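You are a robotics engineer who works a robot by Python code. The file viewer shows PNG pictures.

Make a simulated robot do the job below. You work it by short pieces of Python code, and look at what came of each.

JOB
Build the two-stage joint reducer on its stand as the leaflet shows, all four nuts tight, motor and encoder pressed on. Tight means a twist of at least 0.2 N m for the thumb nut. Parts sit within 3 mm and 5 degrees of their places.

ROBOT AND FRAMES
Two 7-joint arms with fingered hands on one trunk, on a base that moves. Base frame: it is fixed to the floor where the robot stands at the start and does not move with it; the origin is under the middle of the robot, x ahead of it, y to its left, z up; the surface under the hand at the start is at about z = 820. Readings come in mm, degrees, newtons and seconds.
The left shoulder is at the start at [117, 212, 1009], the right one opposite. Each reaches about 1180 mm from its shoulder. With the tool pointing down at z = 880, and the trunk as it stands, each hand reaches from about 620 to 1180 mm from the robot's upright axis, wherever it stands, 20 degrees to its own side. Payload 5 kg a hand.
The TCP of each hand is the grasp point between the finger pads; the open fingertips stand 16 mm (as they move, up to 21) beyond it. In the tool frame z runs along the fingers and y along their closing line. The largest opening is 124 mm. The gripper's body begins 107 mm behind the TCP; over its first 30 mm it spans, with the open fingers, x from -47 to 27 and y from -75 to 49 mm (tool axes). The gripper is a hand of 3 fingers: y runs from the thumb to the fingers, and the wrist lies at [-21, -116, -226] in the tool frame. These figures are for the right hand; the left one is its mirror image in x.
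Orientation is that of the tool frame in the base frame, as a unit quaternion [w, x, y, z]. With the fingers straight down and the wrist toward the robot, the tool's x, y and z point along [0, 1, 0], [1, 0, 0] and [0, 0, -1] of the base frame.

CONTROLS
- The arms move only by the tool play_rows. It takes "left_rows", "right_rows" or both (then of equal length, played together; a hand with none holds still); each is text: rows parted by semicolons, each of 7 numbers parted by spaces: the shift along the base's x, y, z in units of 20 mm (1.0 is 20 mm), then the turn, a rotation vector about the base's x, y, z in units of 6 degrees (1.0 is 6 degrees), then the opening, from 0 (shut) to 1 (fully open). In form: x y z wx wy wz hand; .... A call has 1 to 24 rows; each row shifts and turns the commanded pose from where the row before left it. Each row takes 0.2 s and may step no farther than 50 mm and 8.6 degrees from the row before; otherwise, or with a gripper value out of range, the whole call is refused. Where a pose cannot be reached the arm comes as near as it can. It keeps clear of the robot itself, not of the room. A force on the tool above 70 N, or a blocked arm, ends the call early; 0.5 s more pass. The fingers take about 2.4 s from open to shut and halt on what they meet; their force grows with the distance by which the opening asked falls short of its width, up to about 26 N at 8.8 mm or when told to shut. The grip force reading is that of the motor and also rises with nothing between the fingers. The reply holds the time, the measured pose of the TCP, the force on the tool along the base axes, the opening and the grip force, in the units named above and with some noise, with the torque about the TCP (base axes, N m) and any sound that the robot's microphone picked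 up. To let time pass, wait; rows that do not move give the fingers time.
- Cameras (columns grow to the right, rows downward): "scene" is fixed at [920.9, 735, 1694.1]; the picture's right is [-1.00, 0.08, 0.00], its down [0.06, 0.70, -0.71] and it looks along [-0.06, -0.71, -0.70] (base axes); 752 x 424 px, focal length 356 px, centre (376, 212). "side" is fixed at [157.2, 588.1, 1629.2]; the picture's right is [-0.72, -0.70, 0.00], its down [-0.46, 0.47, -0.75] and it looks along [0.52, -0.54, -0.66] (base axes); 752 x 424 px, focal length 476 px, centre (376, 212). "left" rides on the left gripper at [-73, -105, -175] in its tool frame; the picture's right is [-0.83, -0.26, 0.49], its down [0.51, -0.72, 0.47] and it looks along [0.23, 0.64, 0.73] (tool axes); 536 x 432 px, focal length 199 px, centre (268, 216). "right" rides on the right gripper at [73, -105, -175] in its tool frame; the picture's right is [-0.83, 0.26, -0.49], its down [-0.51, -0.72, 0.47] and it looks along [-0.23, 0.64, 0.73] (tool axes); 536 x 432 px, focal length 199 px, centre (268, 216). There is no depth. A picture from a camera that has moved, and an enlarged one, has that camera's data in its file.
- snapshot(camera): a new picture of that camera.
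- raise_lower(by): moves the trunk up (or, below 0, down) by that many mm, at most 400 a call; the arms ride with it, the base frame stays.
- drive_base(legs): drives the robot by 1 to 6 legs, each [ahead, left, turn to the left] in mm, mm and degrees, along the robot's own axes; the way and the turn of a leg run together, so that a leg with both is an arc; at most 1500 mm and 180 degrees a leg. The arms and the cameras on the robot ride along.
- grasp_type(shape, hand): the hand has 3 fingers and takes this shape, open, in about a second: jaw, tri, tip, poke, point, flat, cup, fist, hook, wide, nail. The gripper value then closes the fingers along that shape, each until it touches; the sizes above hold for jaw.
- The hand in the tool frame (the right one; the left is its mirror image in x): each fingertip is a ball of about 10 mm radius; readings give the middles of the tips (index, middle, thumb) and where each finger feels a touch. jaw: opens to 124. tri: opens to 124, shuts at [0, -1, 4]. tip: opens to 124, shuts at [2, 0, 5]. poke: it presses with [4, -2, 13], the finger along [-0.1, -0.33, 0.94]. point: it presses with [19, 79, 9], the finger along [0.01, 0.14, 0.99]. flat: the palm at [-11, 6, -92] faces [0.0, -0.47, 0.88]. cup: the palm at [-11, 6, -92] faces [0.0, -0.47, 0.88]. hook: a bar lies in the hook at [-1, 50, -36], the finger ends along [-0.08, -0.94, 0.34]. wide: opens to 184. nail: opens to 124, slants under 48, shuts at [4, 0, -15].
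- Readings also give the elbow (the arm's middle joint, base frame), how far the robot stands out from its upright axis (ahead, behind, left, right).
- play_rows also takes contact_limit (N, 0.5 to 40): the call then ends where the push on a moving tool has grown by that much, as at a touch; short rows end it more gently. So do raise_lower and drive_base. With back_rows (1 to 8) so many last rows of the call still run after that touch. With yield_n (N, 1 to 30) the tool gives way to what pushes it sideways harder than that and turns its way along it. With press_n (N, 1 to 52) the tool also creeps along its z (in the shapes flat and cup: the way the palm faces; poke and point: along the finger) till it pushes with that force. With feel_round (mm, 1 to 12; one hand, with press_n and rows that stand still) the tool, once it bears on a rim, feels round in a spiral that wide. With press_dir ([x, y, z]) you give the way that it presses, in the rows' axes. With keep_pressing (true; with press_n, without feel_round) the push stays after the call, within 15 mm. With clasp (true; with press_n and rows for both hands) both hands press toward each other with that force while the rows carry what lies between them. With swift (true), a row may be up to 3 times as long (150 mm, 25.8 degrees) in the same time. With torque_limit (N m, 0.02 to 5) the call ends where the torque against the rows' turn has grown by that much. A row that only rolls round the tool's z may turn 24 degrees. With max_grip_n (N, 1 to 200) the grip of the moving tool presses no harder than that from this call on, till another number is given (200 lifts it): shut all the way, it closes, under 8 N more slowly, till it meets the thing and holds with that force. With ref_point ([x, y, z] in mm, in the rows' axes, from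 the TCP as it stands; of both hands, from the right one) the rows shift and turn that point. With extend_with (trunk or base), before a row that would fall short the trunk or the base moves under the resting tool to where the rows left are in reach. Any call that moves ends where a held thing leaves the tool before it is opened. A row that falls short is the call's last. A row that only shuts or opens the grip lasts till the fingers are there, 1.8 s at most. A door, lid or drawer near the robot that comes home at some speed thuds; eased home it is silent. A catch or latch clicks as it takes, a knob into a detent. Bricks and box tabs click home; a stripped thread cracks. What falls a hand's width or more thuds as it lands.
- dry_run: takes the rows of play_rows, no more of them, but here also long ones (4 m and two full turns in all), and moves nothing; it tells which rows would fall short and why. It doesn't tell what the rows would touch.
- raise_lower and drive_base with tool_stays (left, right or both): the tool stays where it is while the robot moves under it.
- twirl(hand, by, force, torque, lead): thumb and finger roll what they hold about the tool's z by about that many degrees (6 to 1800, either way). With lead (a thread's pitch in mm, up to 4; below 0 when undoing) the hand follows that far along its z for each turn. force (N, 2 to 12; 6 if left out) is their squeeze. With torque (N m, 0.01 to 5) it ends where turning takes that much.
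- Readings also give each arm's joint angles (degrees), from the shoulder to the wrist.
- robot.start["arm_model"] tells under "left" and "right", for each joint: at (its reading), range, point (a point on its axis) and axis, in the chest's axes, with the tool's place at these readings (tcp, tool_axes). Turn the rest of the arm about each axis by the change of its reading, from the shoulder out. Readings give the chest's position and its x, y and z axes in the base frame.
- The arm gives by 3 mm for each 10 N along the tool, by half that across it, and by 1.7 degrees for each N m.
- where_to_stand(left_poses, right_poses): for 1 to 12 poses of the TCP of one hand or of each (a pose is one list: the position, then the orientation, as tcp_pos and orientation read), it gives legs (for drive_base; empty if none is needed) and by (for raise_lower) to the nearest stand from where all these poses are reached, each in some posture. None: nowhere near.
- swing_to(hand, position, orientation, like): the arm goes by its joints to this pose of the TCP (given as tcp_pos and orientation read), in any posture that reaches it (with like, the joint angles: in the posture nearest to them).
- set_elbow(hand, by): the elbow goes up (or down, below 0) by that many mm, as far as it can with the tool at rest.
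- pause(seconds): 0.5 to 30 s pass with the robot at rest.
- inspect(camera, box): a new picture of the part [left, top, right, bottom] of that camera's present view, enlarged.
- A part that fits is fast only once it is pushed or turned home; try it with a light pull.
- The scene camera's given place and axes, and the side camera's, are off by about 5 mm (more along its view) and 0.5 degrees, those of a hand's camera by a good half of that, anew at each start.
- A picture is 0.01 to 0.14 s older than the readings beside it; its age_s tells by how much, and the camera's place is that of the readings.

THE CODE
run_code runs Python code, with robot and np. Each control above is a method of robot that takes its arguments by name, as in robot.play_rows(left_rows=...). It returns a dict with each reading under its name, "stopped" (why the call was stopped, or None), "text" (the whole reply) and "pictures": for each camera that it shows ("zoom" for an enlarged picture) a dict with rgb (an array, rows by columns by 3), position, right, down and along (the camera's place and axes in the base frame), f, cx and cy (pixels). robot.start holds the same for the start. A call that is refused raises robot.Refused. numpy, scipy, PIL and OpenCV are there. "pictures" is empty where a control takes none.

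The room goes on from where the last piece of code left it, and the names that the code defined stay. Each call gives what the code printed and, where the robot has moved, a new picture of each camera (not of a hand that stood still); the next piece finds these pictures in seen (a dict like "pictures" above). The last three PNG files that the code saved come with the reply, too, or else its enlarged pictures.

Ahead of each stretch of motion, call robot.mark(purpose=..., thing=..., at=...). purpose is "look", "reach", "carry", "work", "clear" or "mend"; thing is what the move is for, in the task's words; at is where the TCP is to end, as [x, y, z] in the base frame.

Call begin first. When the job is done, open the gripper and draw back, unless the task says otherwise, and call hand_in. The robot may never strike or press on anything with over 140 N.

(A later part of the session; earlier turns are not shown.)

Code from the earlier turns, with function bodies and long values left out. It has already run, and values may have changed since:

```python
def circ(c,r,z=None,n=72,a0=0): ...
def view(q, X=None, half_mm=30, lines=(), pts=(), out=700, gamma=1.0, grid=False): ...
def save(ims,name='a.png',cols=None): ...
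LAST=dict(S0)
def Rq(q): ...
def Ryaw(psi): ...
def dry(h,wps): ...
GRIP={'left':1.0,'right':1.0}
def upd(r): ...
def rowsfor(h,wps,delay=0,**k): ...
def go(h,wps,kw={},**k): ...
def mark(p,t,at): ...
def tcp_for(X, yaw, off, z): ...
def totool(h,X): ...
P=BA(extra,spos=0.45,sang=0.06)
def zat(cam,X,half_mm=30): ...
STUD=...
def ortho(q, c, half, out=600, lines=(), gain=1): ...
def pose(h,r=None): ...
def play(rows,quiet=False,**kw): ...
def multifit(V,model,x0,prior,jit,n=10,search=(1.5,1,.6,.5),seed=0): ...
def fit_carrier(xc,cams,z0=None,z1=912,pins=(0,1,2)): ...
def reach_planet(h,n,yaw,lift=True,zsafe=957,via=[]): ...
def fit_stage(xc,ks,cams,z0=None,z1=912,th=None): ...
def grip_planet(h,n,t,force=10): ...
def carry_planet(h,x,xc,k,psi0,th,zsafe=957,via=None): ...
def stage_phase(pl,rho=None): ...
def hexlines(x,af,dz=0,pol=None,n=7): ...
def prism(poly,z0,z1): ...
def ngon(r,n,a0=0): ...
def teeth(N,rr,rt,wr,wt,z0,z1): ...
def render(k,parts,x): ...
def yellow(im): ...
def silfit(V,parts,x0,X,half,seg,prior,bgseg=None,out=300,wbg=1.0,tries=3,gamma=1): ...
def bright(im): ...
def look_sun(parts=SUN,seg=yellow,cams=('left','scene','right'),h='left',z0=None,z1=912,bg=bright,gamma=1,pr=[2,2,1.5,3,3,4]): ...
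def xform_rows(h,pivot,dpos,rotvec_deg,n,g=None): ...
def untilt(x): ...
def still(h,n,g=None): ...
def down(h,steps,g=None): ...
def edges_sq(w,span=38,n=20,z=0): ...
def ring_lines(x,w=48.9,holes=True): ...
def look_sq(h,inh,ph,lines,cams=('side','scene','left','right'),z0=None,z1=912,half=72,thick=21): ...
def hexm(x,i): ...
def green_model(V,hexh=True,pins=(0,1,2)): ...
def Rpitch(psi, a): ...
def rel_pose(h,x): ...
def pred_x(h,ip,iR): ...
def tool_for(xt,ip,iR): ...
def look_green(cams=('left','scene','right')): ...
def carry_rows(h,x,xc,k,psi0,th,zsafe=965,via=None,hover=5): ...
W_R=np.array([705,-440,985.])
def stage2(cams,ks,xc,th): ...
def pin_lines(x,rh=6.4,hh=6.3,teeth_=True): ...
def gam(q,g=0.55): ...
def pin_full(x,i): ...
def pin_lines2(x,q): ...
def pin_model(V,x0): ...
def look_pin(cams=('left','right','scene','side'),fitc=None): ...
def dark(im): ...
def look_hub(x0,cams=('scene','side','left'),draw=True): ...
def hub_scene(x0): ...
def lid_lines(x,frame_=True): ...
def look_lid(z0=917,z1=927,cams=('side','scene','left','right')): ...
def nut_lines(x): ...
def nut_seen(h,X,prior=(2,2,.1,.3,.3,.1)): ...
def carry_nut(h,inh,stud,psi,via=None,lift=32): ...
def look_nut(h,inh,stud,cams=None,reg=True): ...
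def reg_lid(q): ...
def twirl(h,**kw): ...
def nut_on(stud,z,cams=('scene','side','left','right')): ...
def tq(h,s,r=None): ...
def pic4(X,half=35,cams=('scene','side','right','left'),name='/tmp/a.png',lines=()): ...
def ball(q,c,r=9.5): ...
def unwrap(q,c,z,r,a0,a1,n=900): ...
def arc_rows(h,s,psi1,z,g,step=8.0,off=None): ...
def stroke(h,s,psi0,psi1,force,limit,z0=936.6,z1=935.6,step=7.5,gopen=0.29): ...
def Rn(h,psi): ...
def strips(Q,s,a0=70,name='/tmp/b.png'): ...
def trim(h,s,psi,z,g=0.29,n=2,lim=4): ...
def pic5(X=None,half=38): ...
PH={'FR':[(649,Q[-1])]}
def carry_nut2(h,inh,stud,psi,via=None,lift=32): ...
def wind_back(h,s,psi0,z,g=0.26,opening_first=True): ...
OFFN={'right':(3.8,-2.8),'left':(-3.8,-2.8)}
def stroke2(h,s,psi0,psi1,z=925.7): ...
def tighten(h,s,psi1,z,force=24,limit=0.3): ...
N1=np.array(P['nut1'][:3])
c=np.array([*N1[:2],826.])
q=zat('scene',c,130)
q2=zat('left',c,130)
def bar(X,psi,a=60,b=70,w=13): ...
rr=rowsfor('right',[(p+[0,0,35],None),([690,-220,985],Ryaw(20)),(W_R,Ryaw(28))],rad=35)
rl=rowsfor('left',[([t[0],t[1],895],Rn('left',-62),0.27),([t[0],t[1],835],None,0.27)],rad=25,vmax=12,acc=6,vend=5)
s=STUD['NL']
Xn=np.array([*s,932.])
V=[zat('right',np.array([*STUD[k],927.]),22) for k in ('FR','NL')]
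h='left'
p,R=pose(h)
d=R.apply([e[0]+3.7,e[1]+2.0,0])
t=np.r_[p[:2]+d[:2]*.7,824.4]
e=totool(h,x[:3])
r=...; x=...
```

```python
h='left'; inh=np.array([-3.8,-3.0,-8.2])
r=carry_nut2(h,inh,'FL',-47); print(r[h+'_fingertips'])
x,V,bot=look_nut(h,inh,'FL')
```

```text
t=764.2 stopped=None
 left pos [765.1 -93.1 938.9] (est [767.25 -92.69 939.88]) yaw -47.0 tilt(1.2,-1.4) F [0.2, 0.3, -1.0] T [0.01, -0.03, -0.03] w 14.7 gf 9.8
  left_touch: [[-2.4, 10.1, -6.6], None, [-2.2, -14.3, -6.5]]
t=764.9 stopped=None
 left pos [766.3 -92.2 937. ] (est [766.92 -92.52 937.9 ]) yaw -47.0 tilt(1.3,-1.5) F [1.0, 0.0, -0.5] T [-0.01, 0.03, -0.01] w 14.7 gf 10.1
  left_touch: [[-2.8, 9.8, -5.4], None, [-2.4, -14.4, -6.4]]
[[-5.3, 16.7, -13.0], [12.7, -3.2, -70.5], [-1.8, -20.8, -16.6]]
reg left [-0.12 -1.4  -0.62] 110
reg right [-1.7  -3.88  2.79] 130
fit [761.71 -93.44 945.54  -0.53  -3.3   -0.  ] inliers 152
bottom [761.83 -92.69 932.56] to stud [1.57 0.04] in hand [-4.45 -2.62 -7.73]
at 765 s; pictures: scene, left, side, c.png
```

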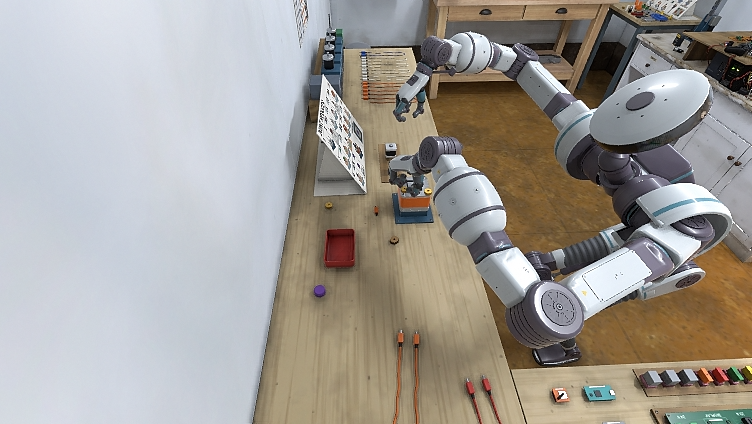

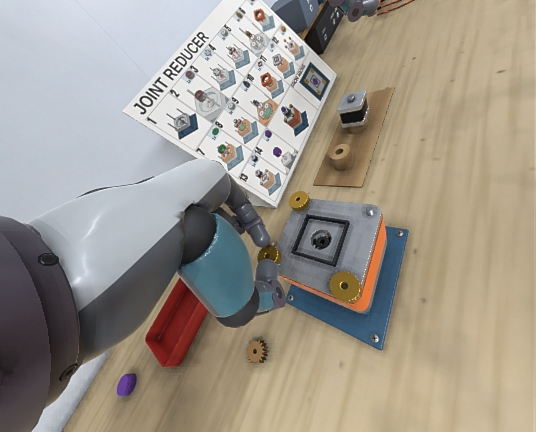

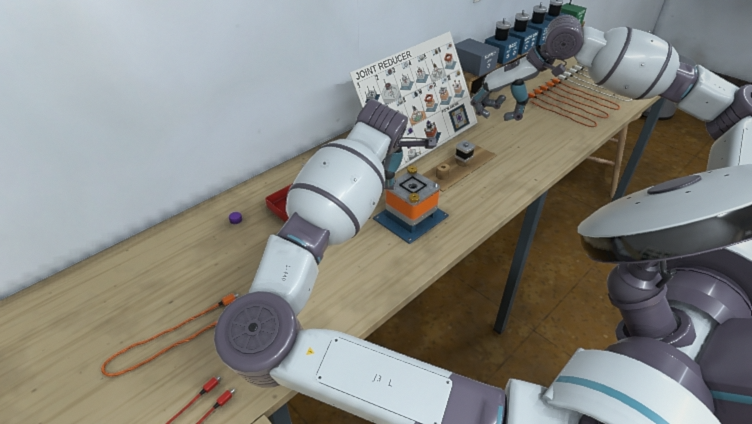

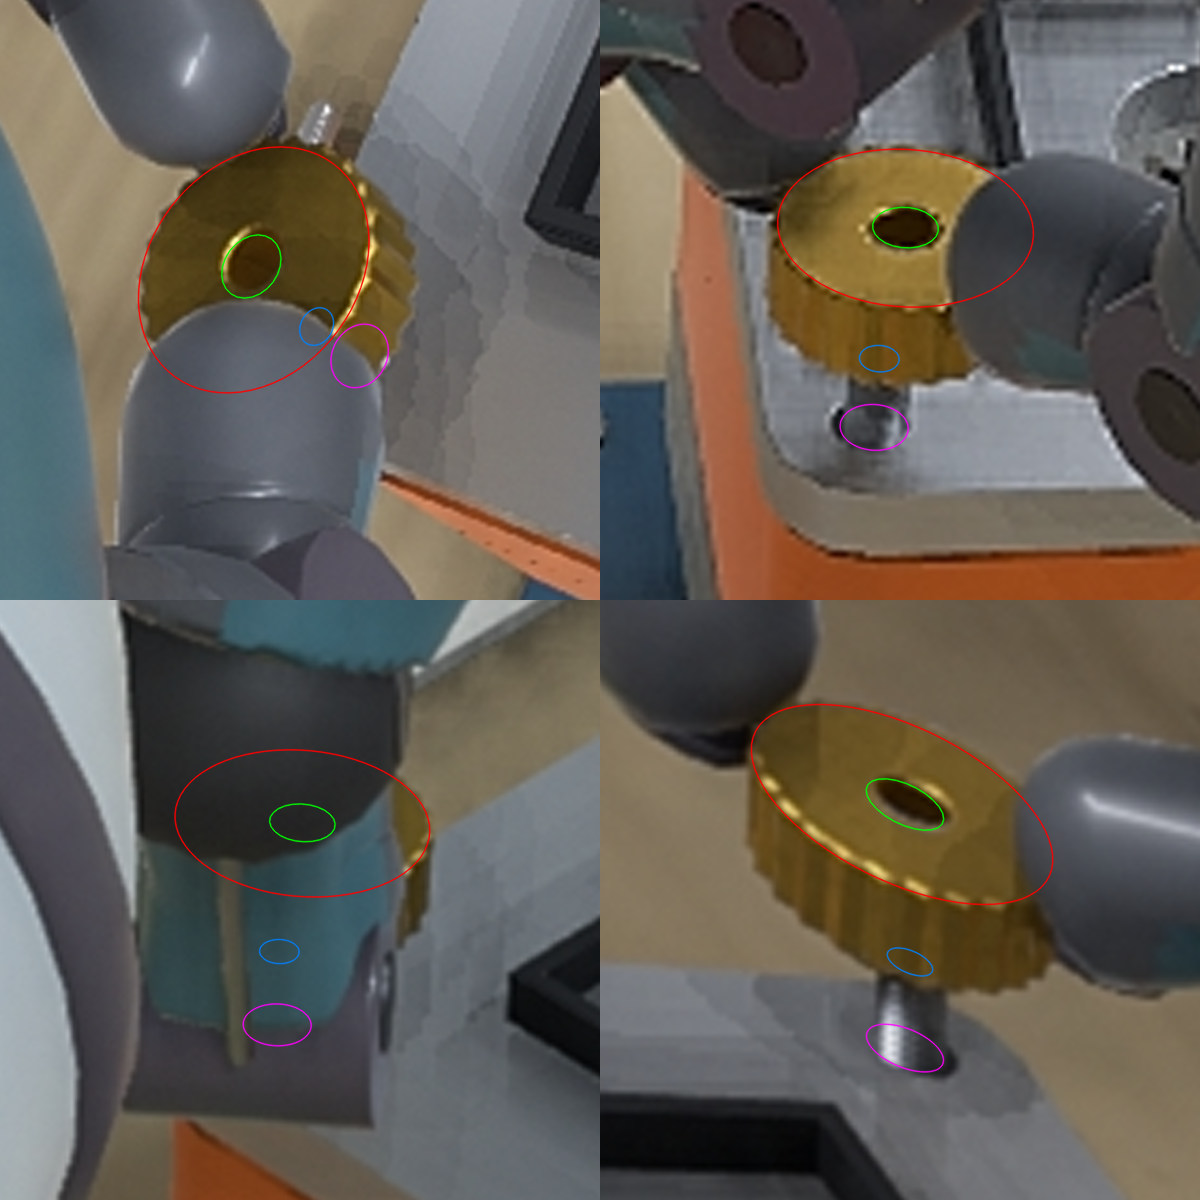

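```python
s=STUD['FL']; Xn=np.array([*s,932.])
rows=[[1.4/20,0.4/20,-0.5/20,0,0,0,0]]+down(h,[0.5]+[1]*9)
r=play({h:rows},contact_limit=2.5); print(r[h+'_fingertips'])
x=nut_on('FL',938.3,cams=('scene','left','right')); print('in hand',totool(h,x[:3]))
```

```text
t=767.2 stopped=stopped in row 9 (left hand): the force on the tool changed by as much as was asked; the commanded pose now lies on the row's line, as far along as the tool got
 left pos [767.2 -91.5 934.2] (est [767.2 -91.5 934.2]) yaw -47.0 tilt(1.3,-1.5) F [0.8, -0.5, 1.0] T [-0.02, -0.02, 0.0] w 15.0 gf 10.0
  left_touch: [[-2.5, 10.1, -7.0], None, [-1.2, -13.4, -6.6]]
  stopped in row 9 (left hand): the force on the tool changed by as much as was asked; the commanded pose now lies on the row's line, as far along as the tool got
[[-4.1, 16.1, -14.0], [12.7, -3.2, -70.5], [-3.9, -22.7, -16.9]]
reg left [-0.52 -0.97  0.21] 91
reg right [-1.77 -3.97  2.72] 123
fit [763.34 -93.41 940.64   4.04   1.47  -0.  ] inliers 85
nut top 940.6431167893654 gap 6.600206127202682
in hand [-4.14 -1.01 -6.48]
at 767 s; pictures: scene, left, side, c.png
```

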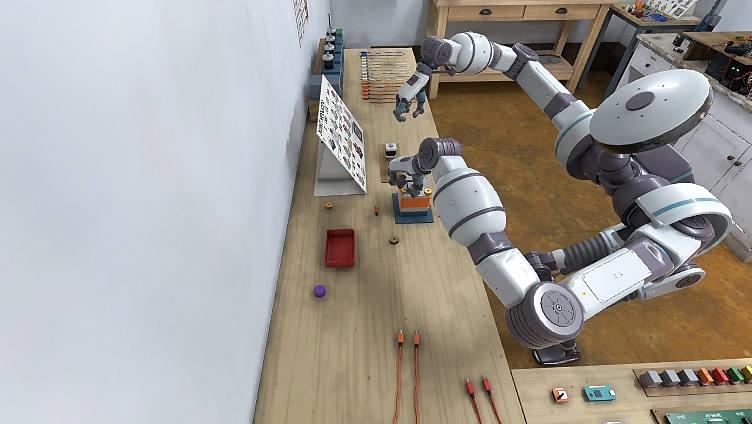

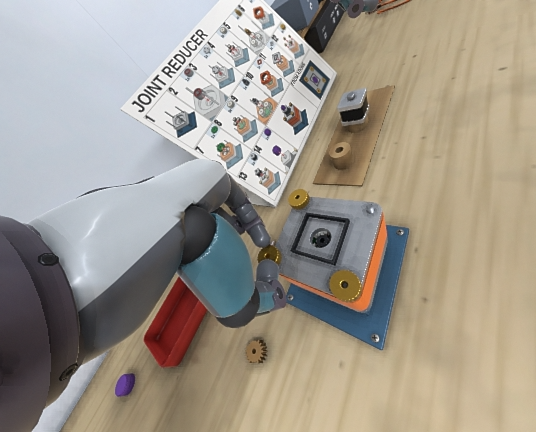

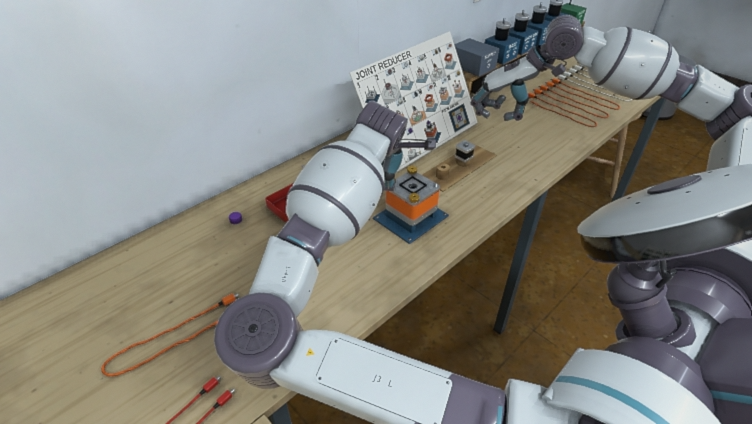

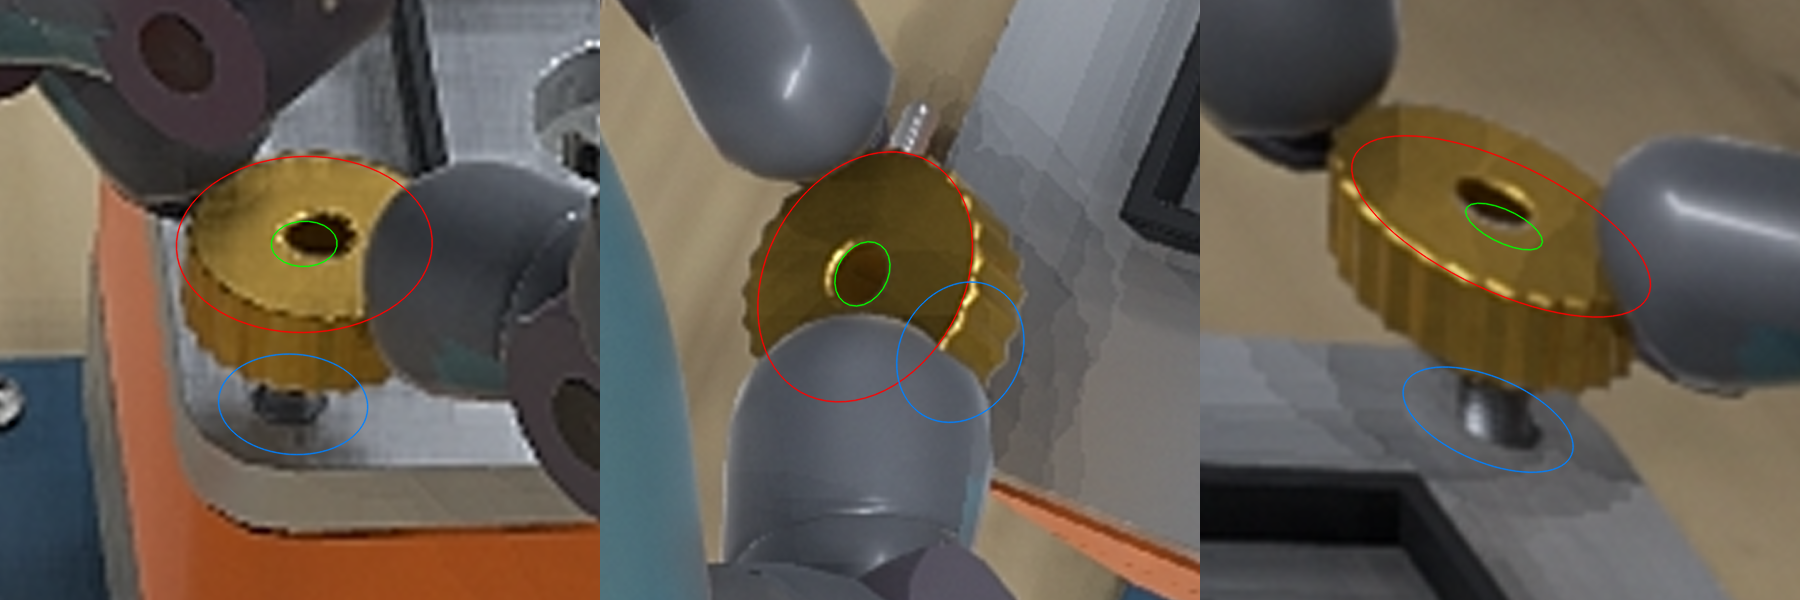

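```python
inh=np.array([-4.3,-2.6,-8.0])
x,V,bot=look_nut(h,inh,'FL',cams=('left','scene','right'))
X=np.array([*s,928.]); save([view(q,X,16,[circ([*s,930],1.85),circ([*s,921.3],3.2),circ([*bot[:2],bot[2]],7)],out=600,gamma=.7) for q in V],'/tmp/b.png')
```

```text
reg left [-0.5 -1.   0.1] 93
reg right [-1.67 -3.84  2.65] 113
fit [761.98 -92.74 942.16  -2.2   -2.44   0.  ] inliers 155
bottom [762.48 -92.18 929.18] to stud [ 0.92 -0.47] in hand [-4.67 -2.38 -8.04]
at 767 s; pictures: c.png, b.png
```

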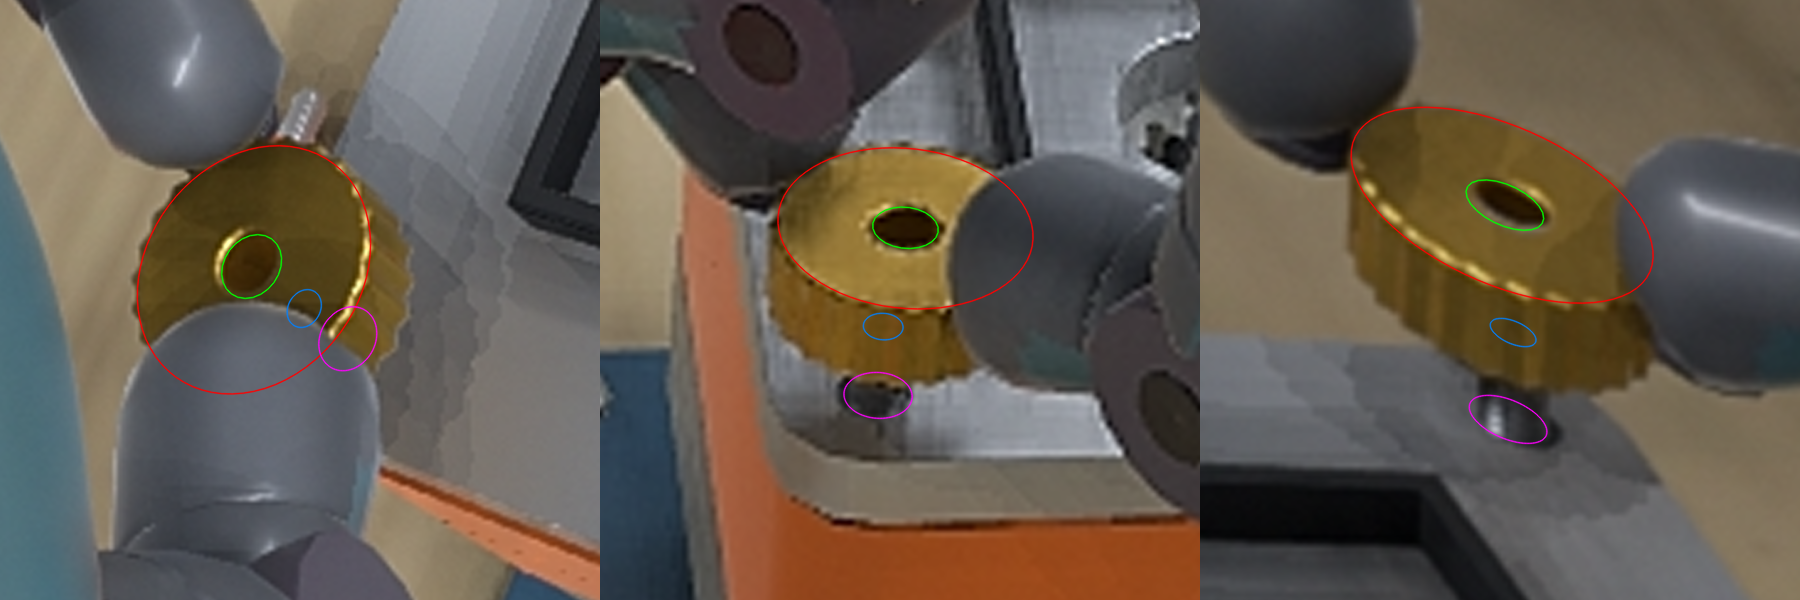

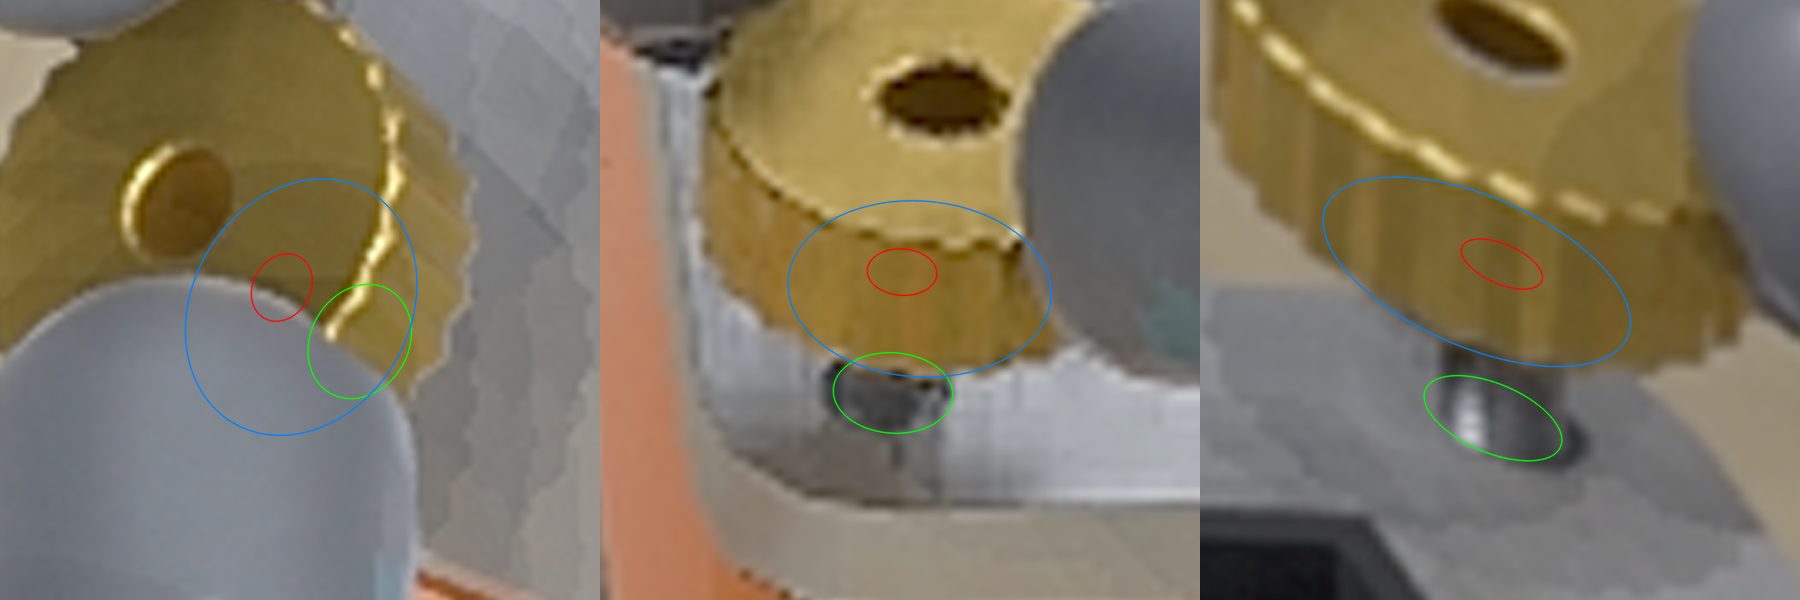

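```python
rows=[[0.8/20,-0.1/20,0,0,0,0,0],[0.7/20,-0.1/20,-0.3/20,0,0,0,0]]+down(h,[0.7]+[1]*6)
r=play({h:rows},contact_limit=3.5); print(r[h+'_fingertips'])
x,V,bot=look_nut(h,inh,'FL',cams=('left','scene','right'))
```

```text
t=769.4 stopped=stopped in row 8 (left hand): the force on the tool changed by as much as was asked; the commanded pose now lies on the row's line, as far along as the tool got
 left pos [769.3 -92.8 930.9] (est [769.3 -92.8 930.9]) yaw -47.1 tilt(1.2,-1.5) F [-0.4, 0.7, 0.6] T [0.01, 0.0, 0.02] w 15.3 gf 7.0
  left_touch: [[-1.7, 10.0, -5.5], None, [-1.9, -15.4, -6.4]]
  stopped in row 8 (left hand): the force on the tool changed by as much as was asked; the commanded pose now lies on the row's line, as far along as the tool got
[[-4.1, 16.1, -14.0], [12.7, -3.2, -70.5], [-3.9, -22.7, -16.9]]
reg left [-0.02 -0.83 -1.7 ] 102
reg right [-1.71 -4.15  2.9 ] 117
fit [763.15 -92.81 938.29  -0.24  -1.43   0.  ] inliers 147
bottom [763.21 -92.49 925.29] to stud [ 0.19 -0.16] in hand [-4.53 -3.93 -7.51]
at 769 s; pictures: scene, left, side, c.png
```

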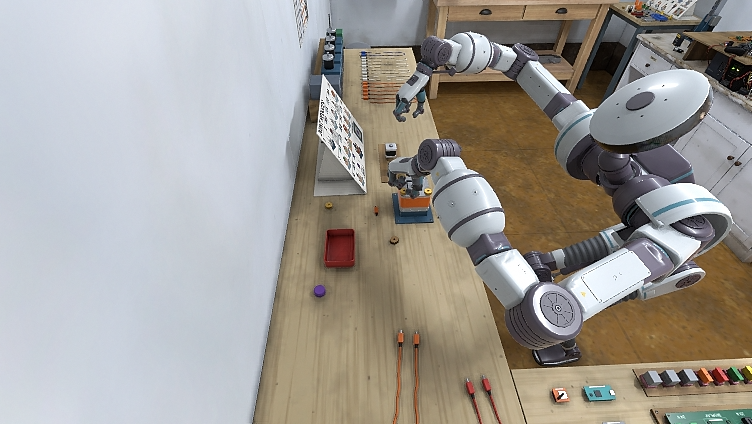

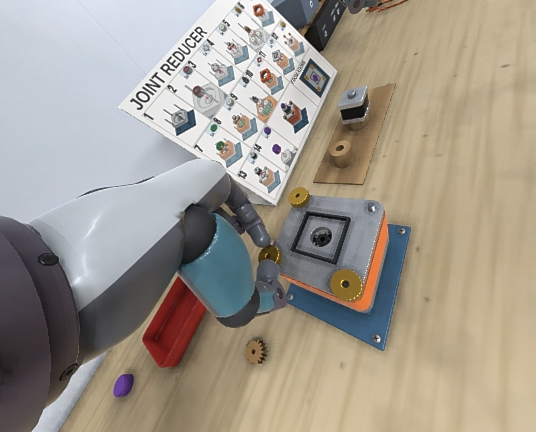

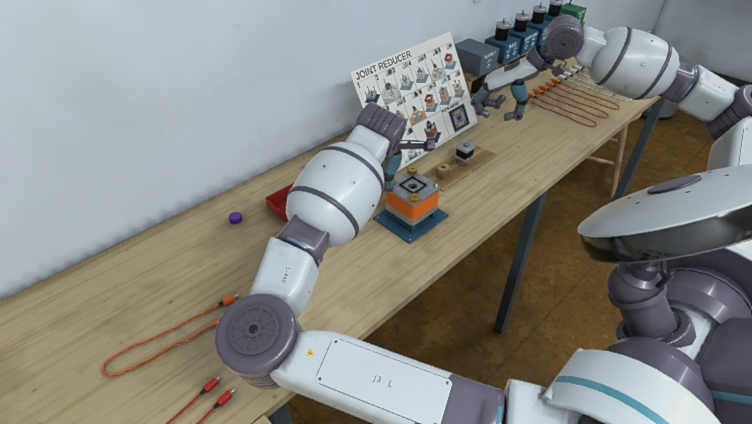

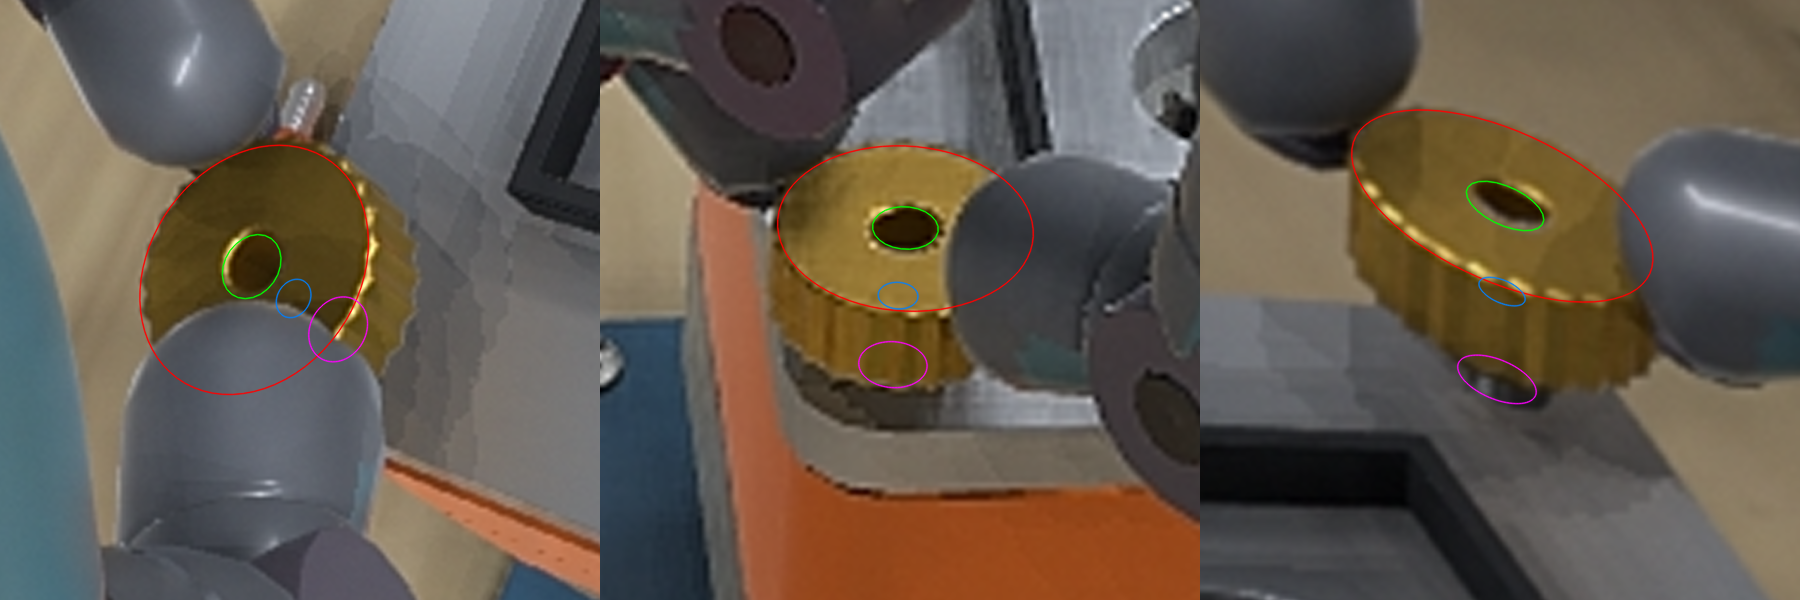

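```python
mark('work','thumb nut',pose(h)[0]-[0,0,4.5])
r=twirl(h,by=500,force=5,lead=1.9)
x=nut_on('FL',936.0,cams=('scene','left','right')); print('in hand',totool(h,x[:3]))
```

```text
t=803.5 stopped=None
 left pos [769.1 -93.9 928.1] (est [769.1 -93.9 928.1]) yaw -47.0 tilt(1.2,-1.6) F [0.1, -0.6, -0.4] T [-0.02, -0.02, -0.01] w 24.3 gf 0.1
  fingers rolled: 499.0
  strokes: 17
[[-6.1, 22.4, -13.5], [12.5, -2.4, -61.7], [-3.5, -24.4, -17.4]]
reg left [-0.52 -0.5  -1.13] 103
reg right [-1.79 -4.21  2.87] 128
fit [763.28 -93.03 935.88  -0.61  -1.2   -0.  ] inliers 149
nut top 935.8817025494848 gap 1.8387918873220315
in hand [-3.69 -4.33 -7.93]
at 803 s; pictures: scene, left, side, c.png
```

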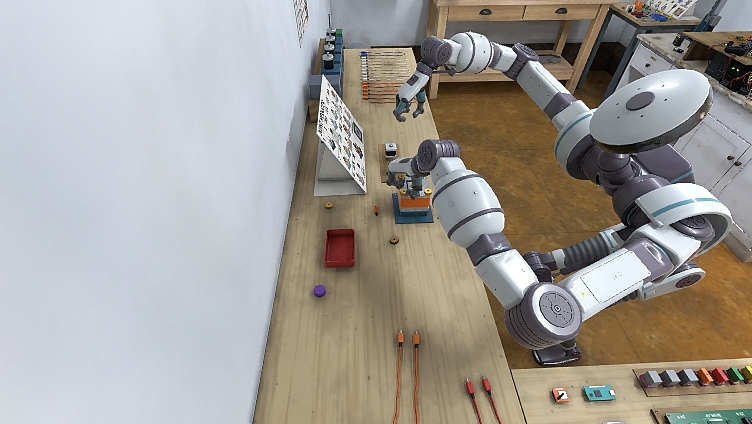

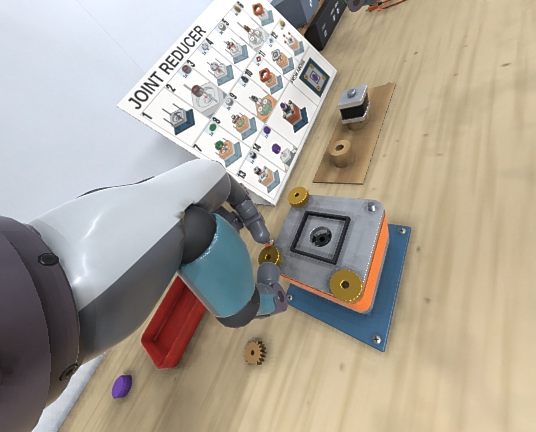

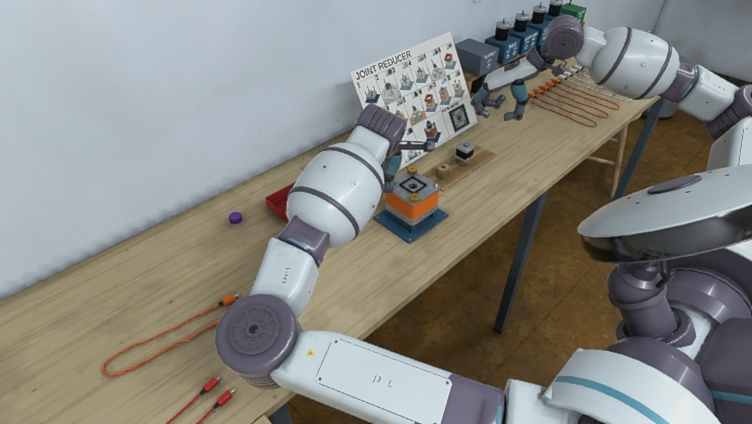

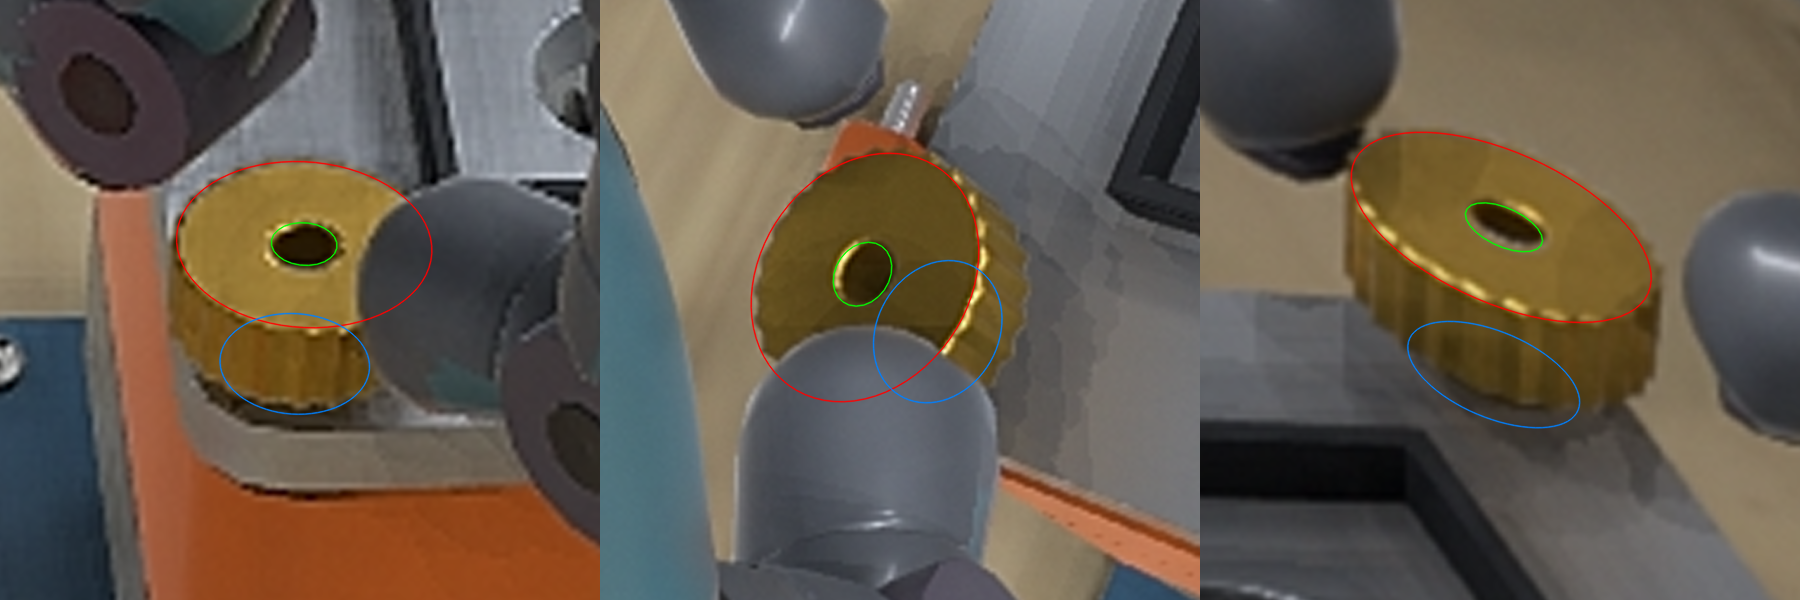

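```python
r=twirl(h,by=420,force=5,lead=1.6)
x=nut_on('FL',934.3,cams=('scene','left','right')); print('in hand',totool(h,x[:3]))
print(dry('left',[((768,-90,926),-5),((765,-98,926),-88)]))
```

```text
t=839.8 stopped=None
 left pos [769.2 -93.5 928.2] (est [769.2 -93.5 928.2]) yaw -47.0 tilt(1.2,-1.6) F [1.1, -0.4, 0.5] T [0.0, -0.03, 0.02] w 23.3 gf 0.1
  left_mean force: [0.35, 0.19, 1.24]
  fingers rolled: 418.0
  strokes: 17
[[-5.3, 19.9, -13.4], [13.1, -3.9, -58.9], [-3.7, -25.0, -17.2]]
reg left [-0.56 -0.44 -1.02] 106
reg right [-1.71 -3.95  2.73] 106
fit [763.19 -92.93 934.2   -0.68  -0.67   0.  ] inliers 140
nut top 934.2020625306728 gap 0.15915186851009366
in hand [-4.03 -4.3  -6.15]
every row is in reach
left fingertips at the last pose, as now bent (base frame): [[761.0, -117.0, 940.0], [779.0, -92.0, 985.0], [762.0, -72.0, 943.0]]
at 840 s; pictures: scene, side, c.png
```

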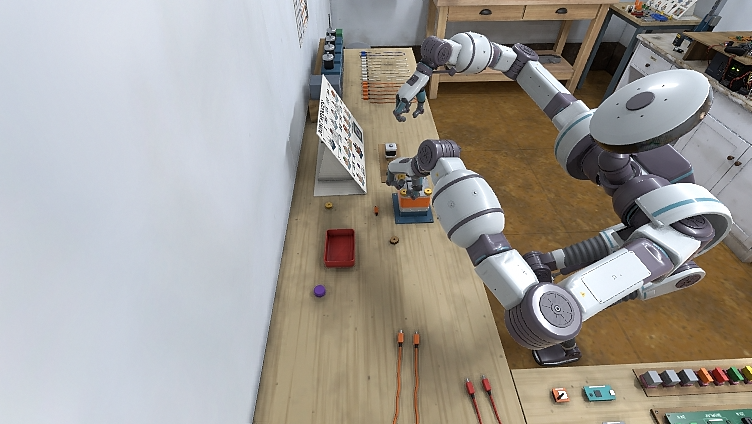

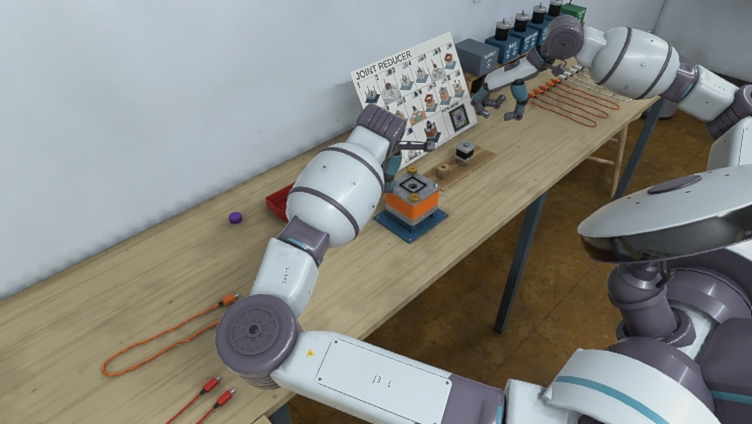

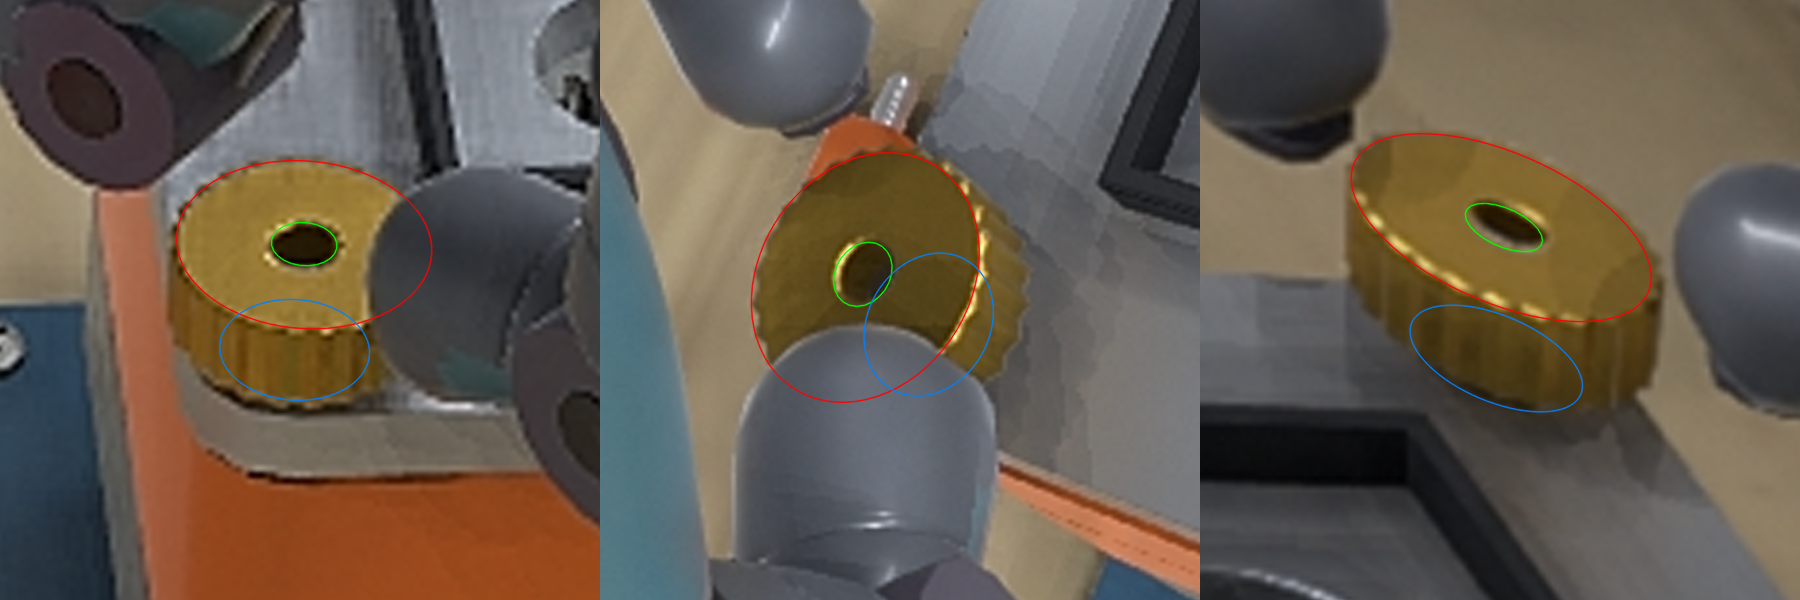

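```python
OFFN['left']=(-3.8,-3.2)
def stroke2(h,s,psi0,psi1,z=926.4,opening_first=True):
    r=wind_back(h,s,psi0,z,opening_first=opening_first)
    x=nut_seen(h,np.array([*s,934.1])); e=totool(h,x[:3]); o=OFFN[h]
    if r['stopped']: return r
    if abs(e[0]-o[0])>1.5 or abs(e[1]-o[1])>2 or e[2]>-6.5:
        p,R=pose(h); d=R.apply([e[0]-o[0],e[1]-o[1],0]); play({h:[[d[0]/20,d[1]/20,min(0,z-p[2])/20,0,0,0,GRIP[h]]]},contact_limit=4)
    return tighten(h,s,psi1,z-0.2)
r=stroke2(h,s,-8,-86,opening_first=False)
pic5()
```

```text
t=841.4 stopped=None
 left pos [769.1 -89.4 926.2] (est [767.8  -89.36 926.33]) yaw -8.0 tilt(2.3,-0.2) F [-0.8, 0.9, 0.8] T [-0.03, 0.0, 0.01] w 31.9 gf 0.0
fit [764.17 -93.04 934.11  -0.02  -0.07   0.  ] inliers 64
seen [-4.14 -2.78 -7.89] BA [-3.87 -3.6  -7.92] [[-4.2, 25.9, -13.7], [13.6, -4.7, -56.8], [-2.8, -27.2, -17.1]]
t=843.5 stopped=None
 left pos [769.5 -87.6 927.7] (est [768.39 -88.74 926.81]) yaw -7.7 tilt(2.3,-0.3) F [1.5, 4.6, 2.0] T [-0.01, 0.07, 0.17] w 13.0 gf 23.9
  left_mean force: [0.89, 1.06, 0.89]
  left_touch: [[-9.6, 9.9, -5.7], None, [-3.5, -15.2, -6.1]]
[[-9.4, 14.9, -13.2], [13.0, -3.9, -67.6], [-3.1, -22.0, -15.5]] tq 0.190
t=846.5 stopped=None
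 left pos [766.7 -97.1 928. ] (est [767.71 -96.87 926.83]) yaw -85.6 tilt(-0.0,-2.4) F [0.7, -0.8, 7.4] T [0.06, 0.05, 0.21] w 12.2 gf 24.0
  left_touch: [[-3.5, 8.4, -4.5], None, [-2.8, -15.0, -5.7]]
[[-9.4, 14.9, -13.2], [12.6, -1.5, -70.6], [-6.6, -22.2, -15.4]] tq 0.210
at 846 s; pictures: scene, left, side, c.png, a.png
```

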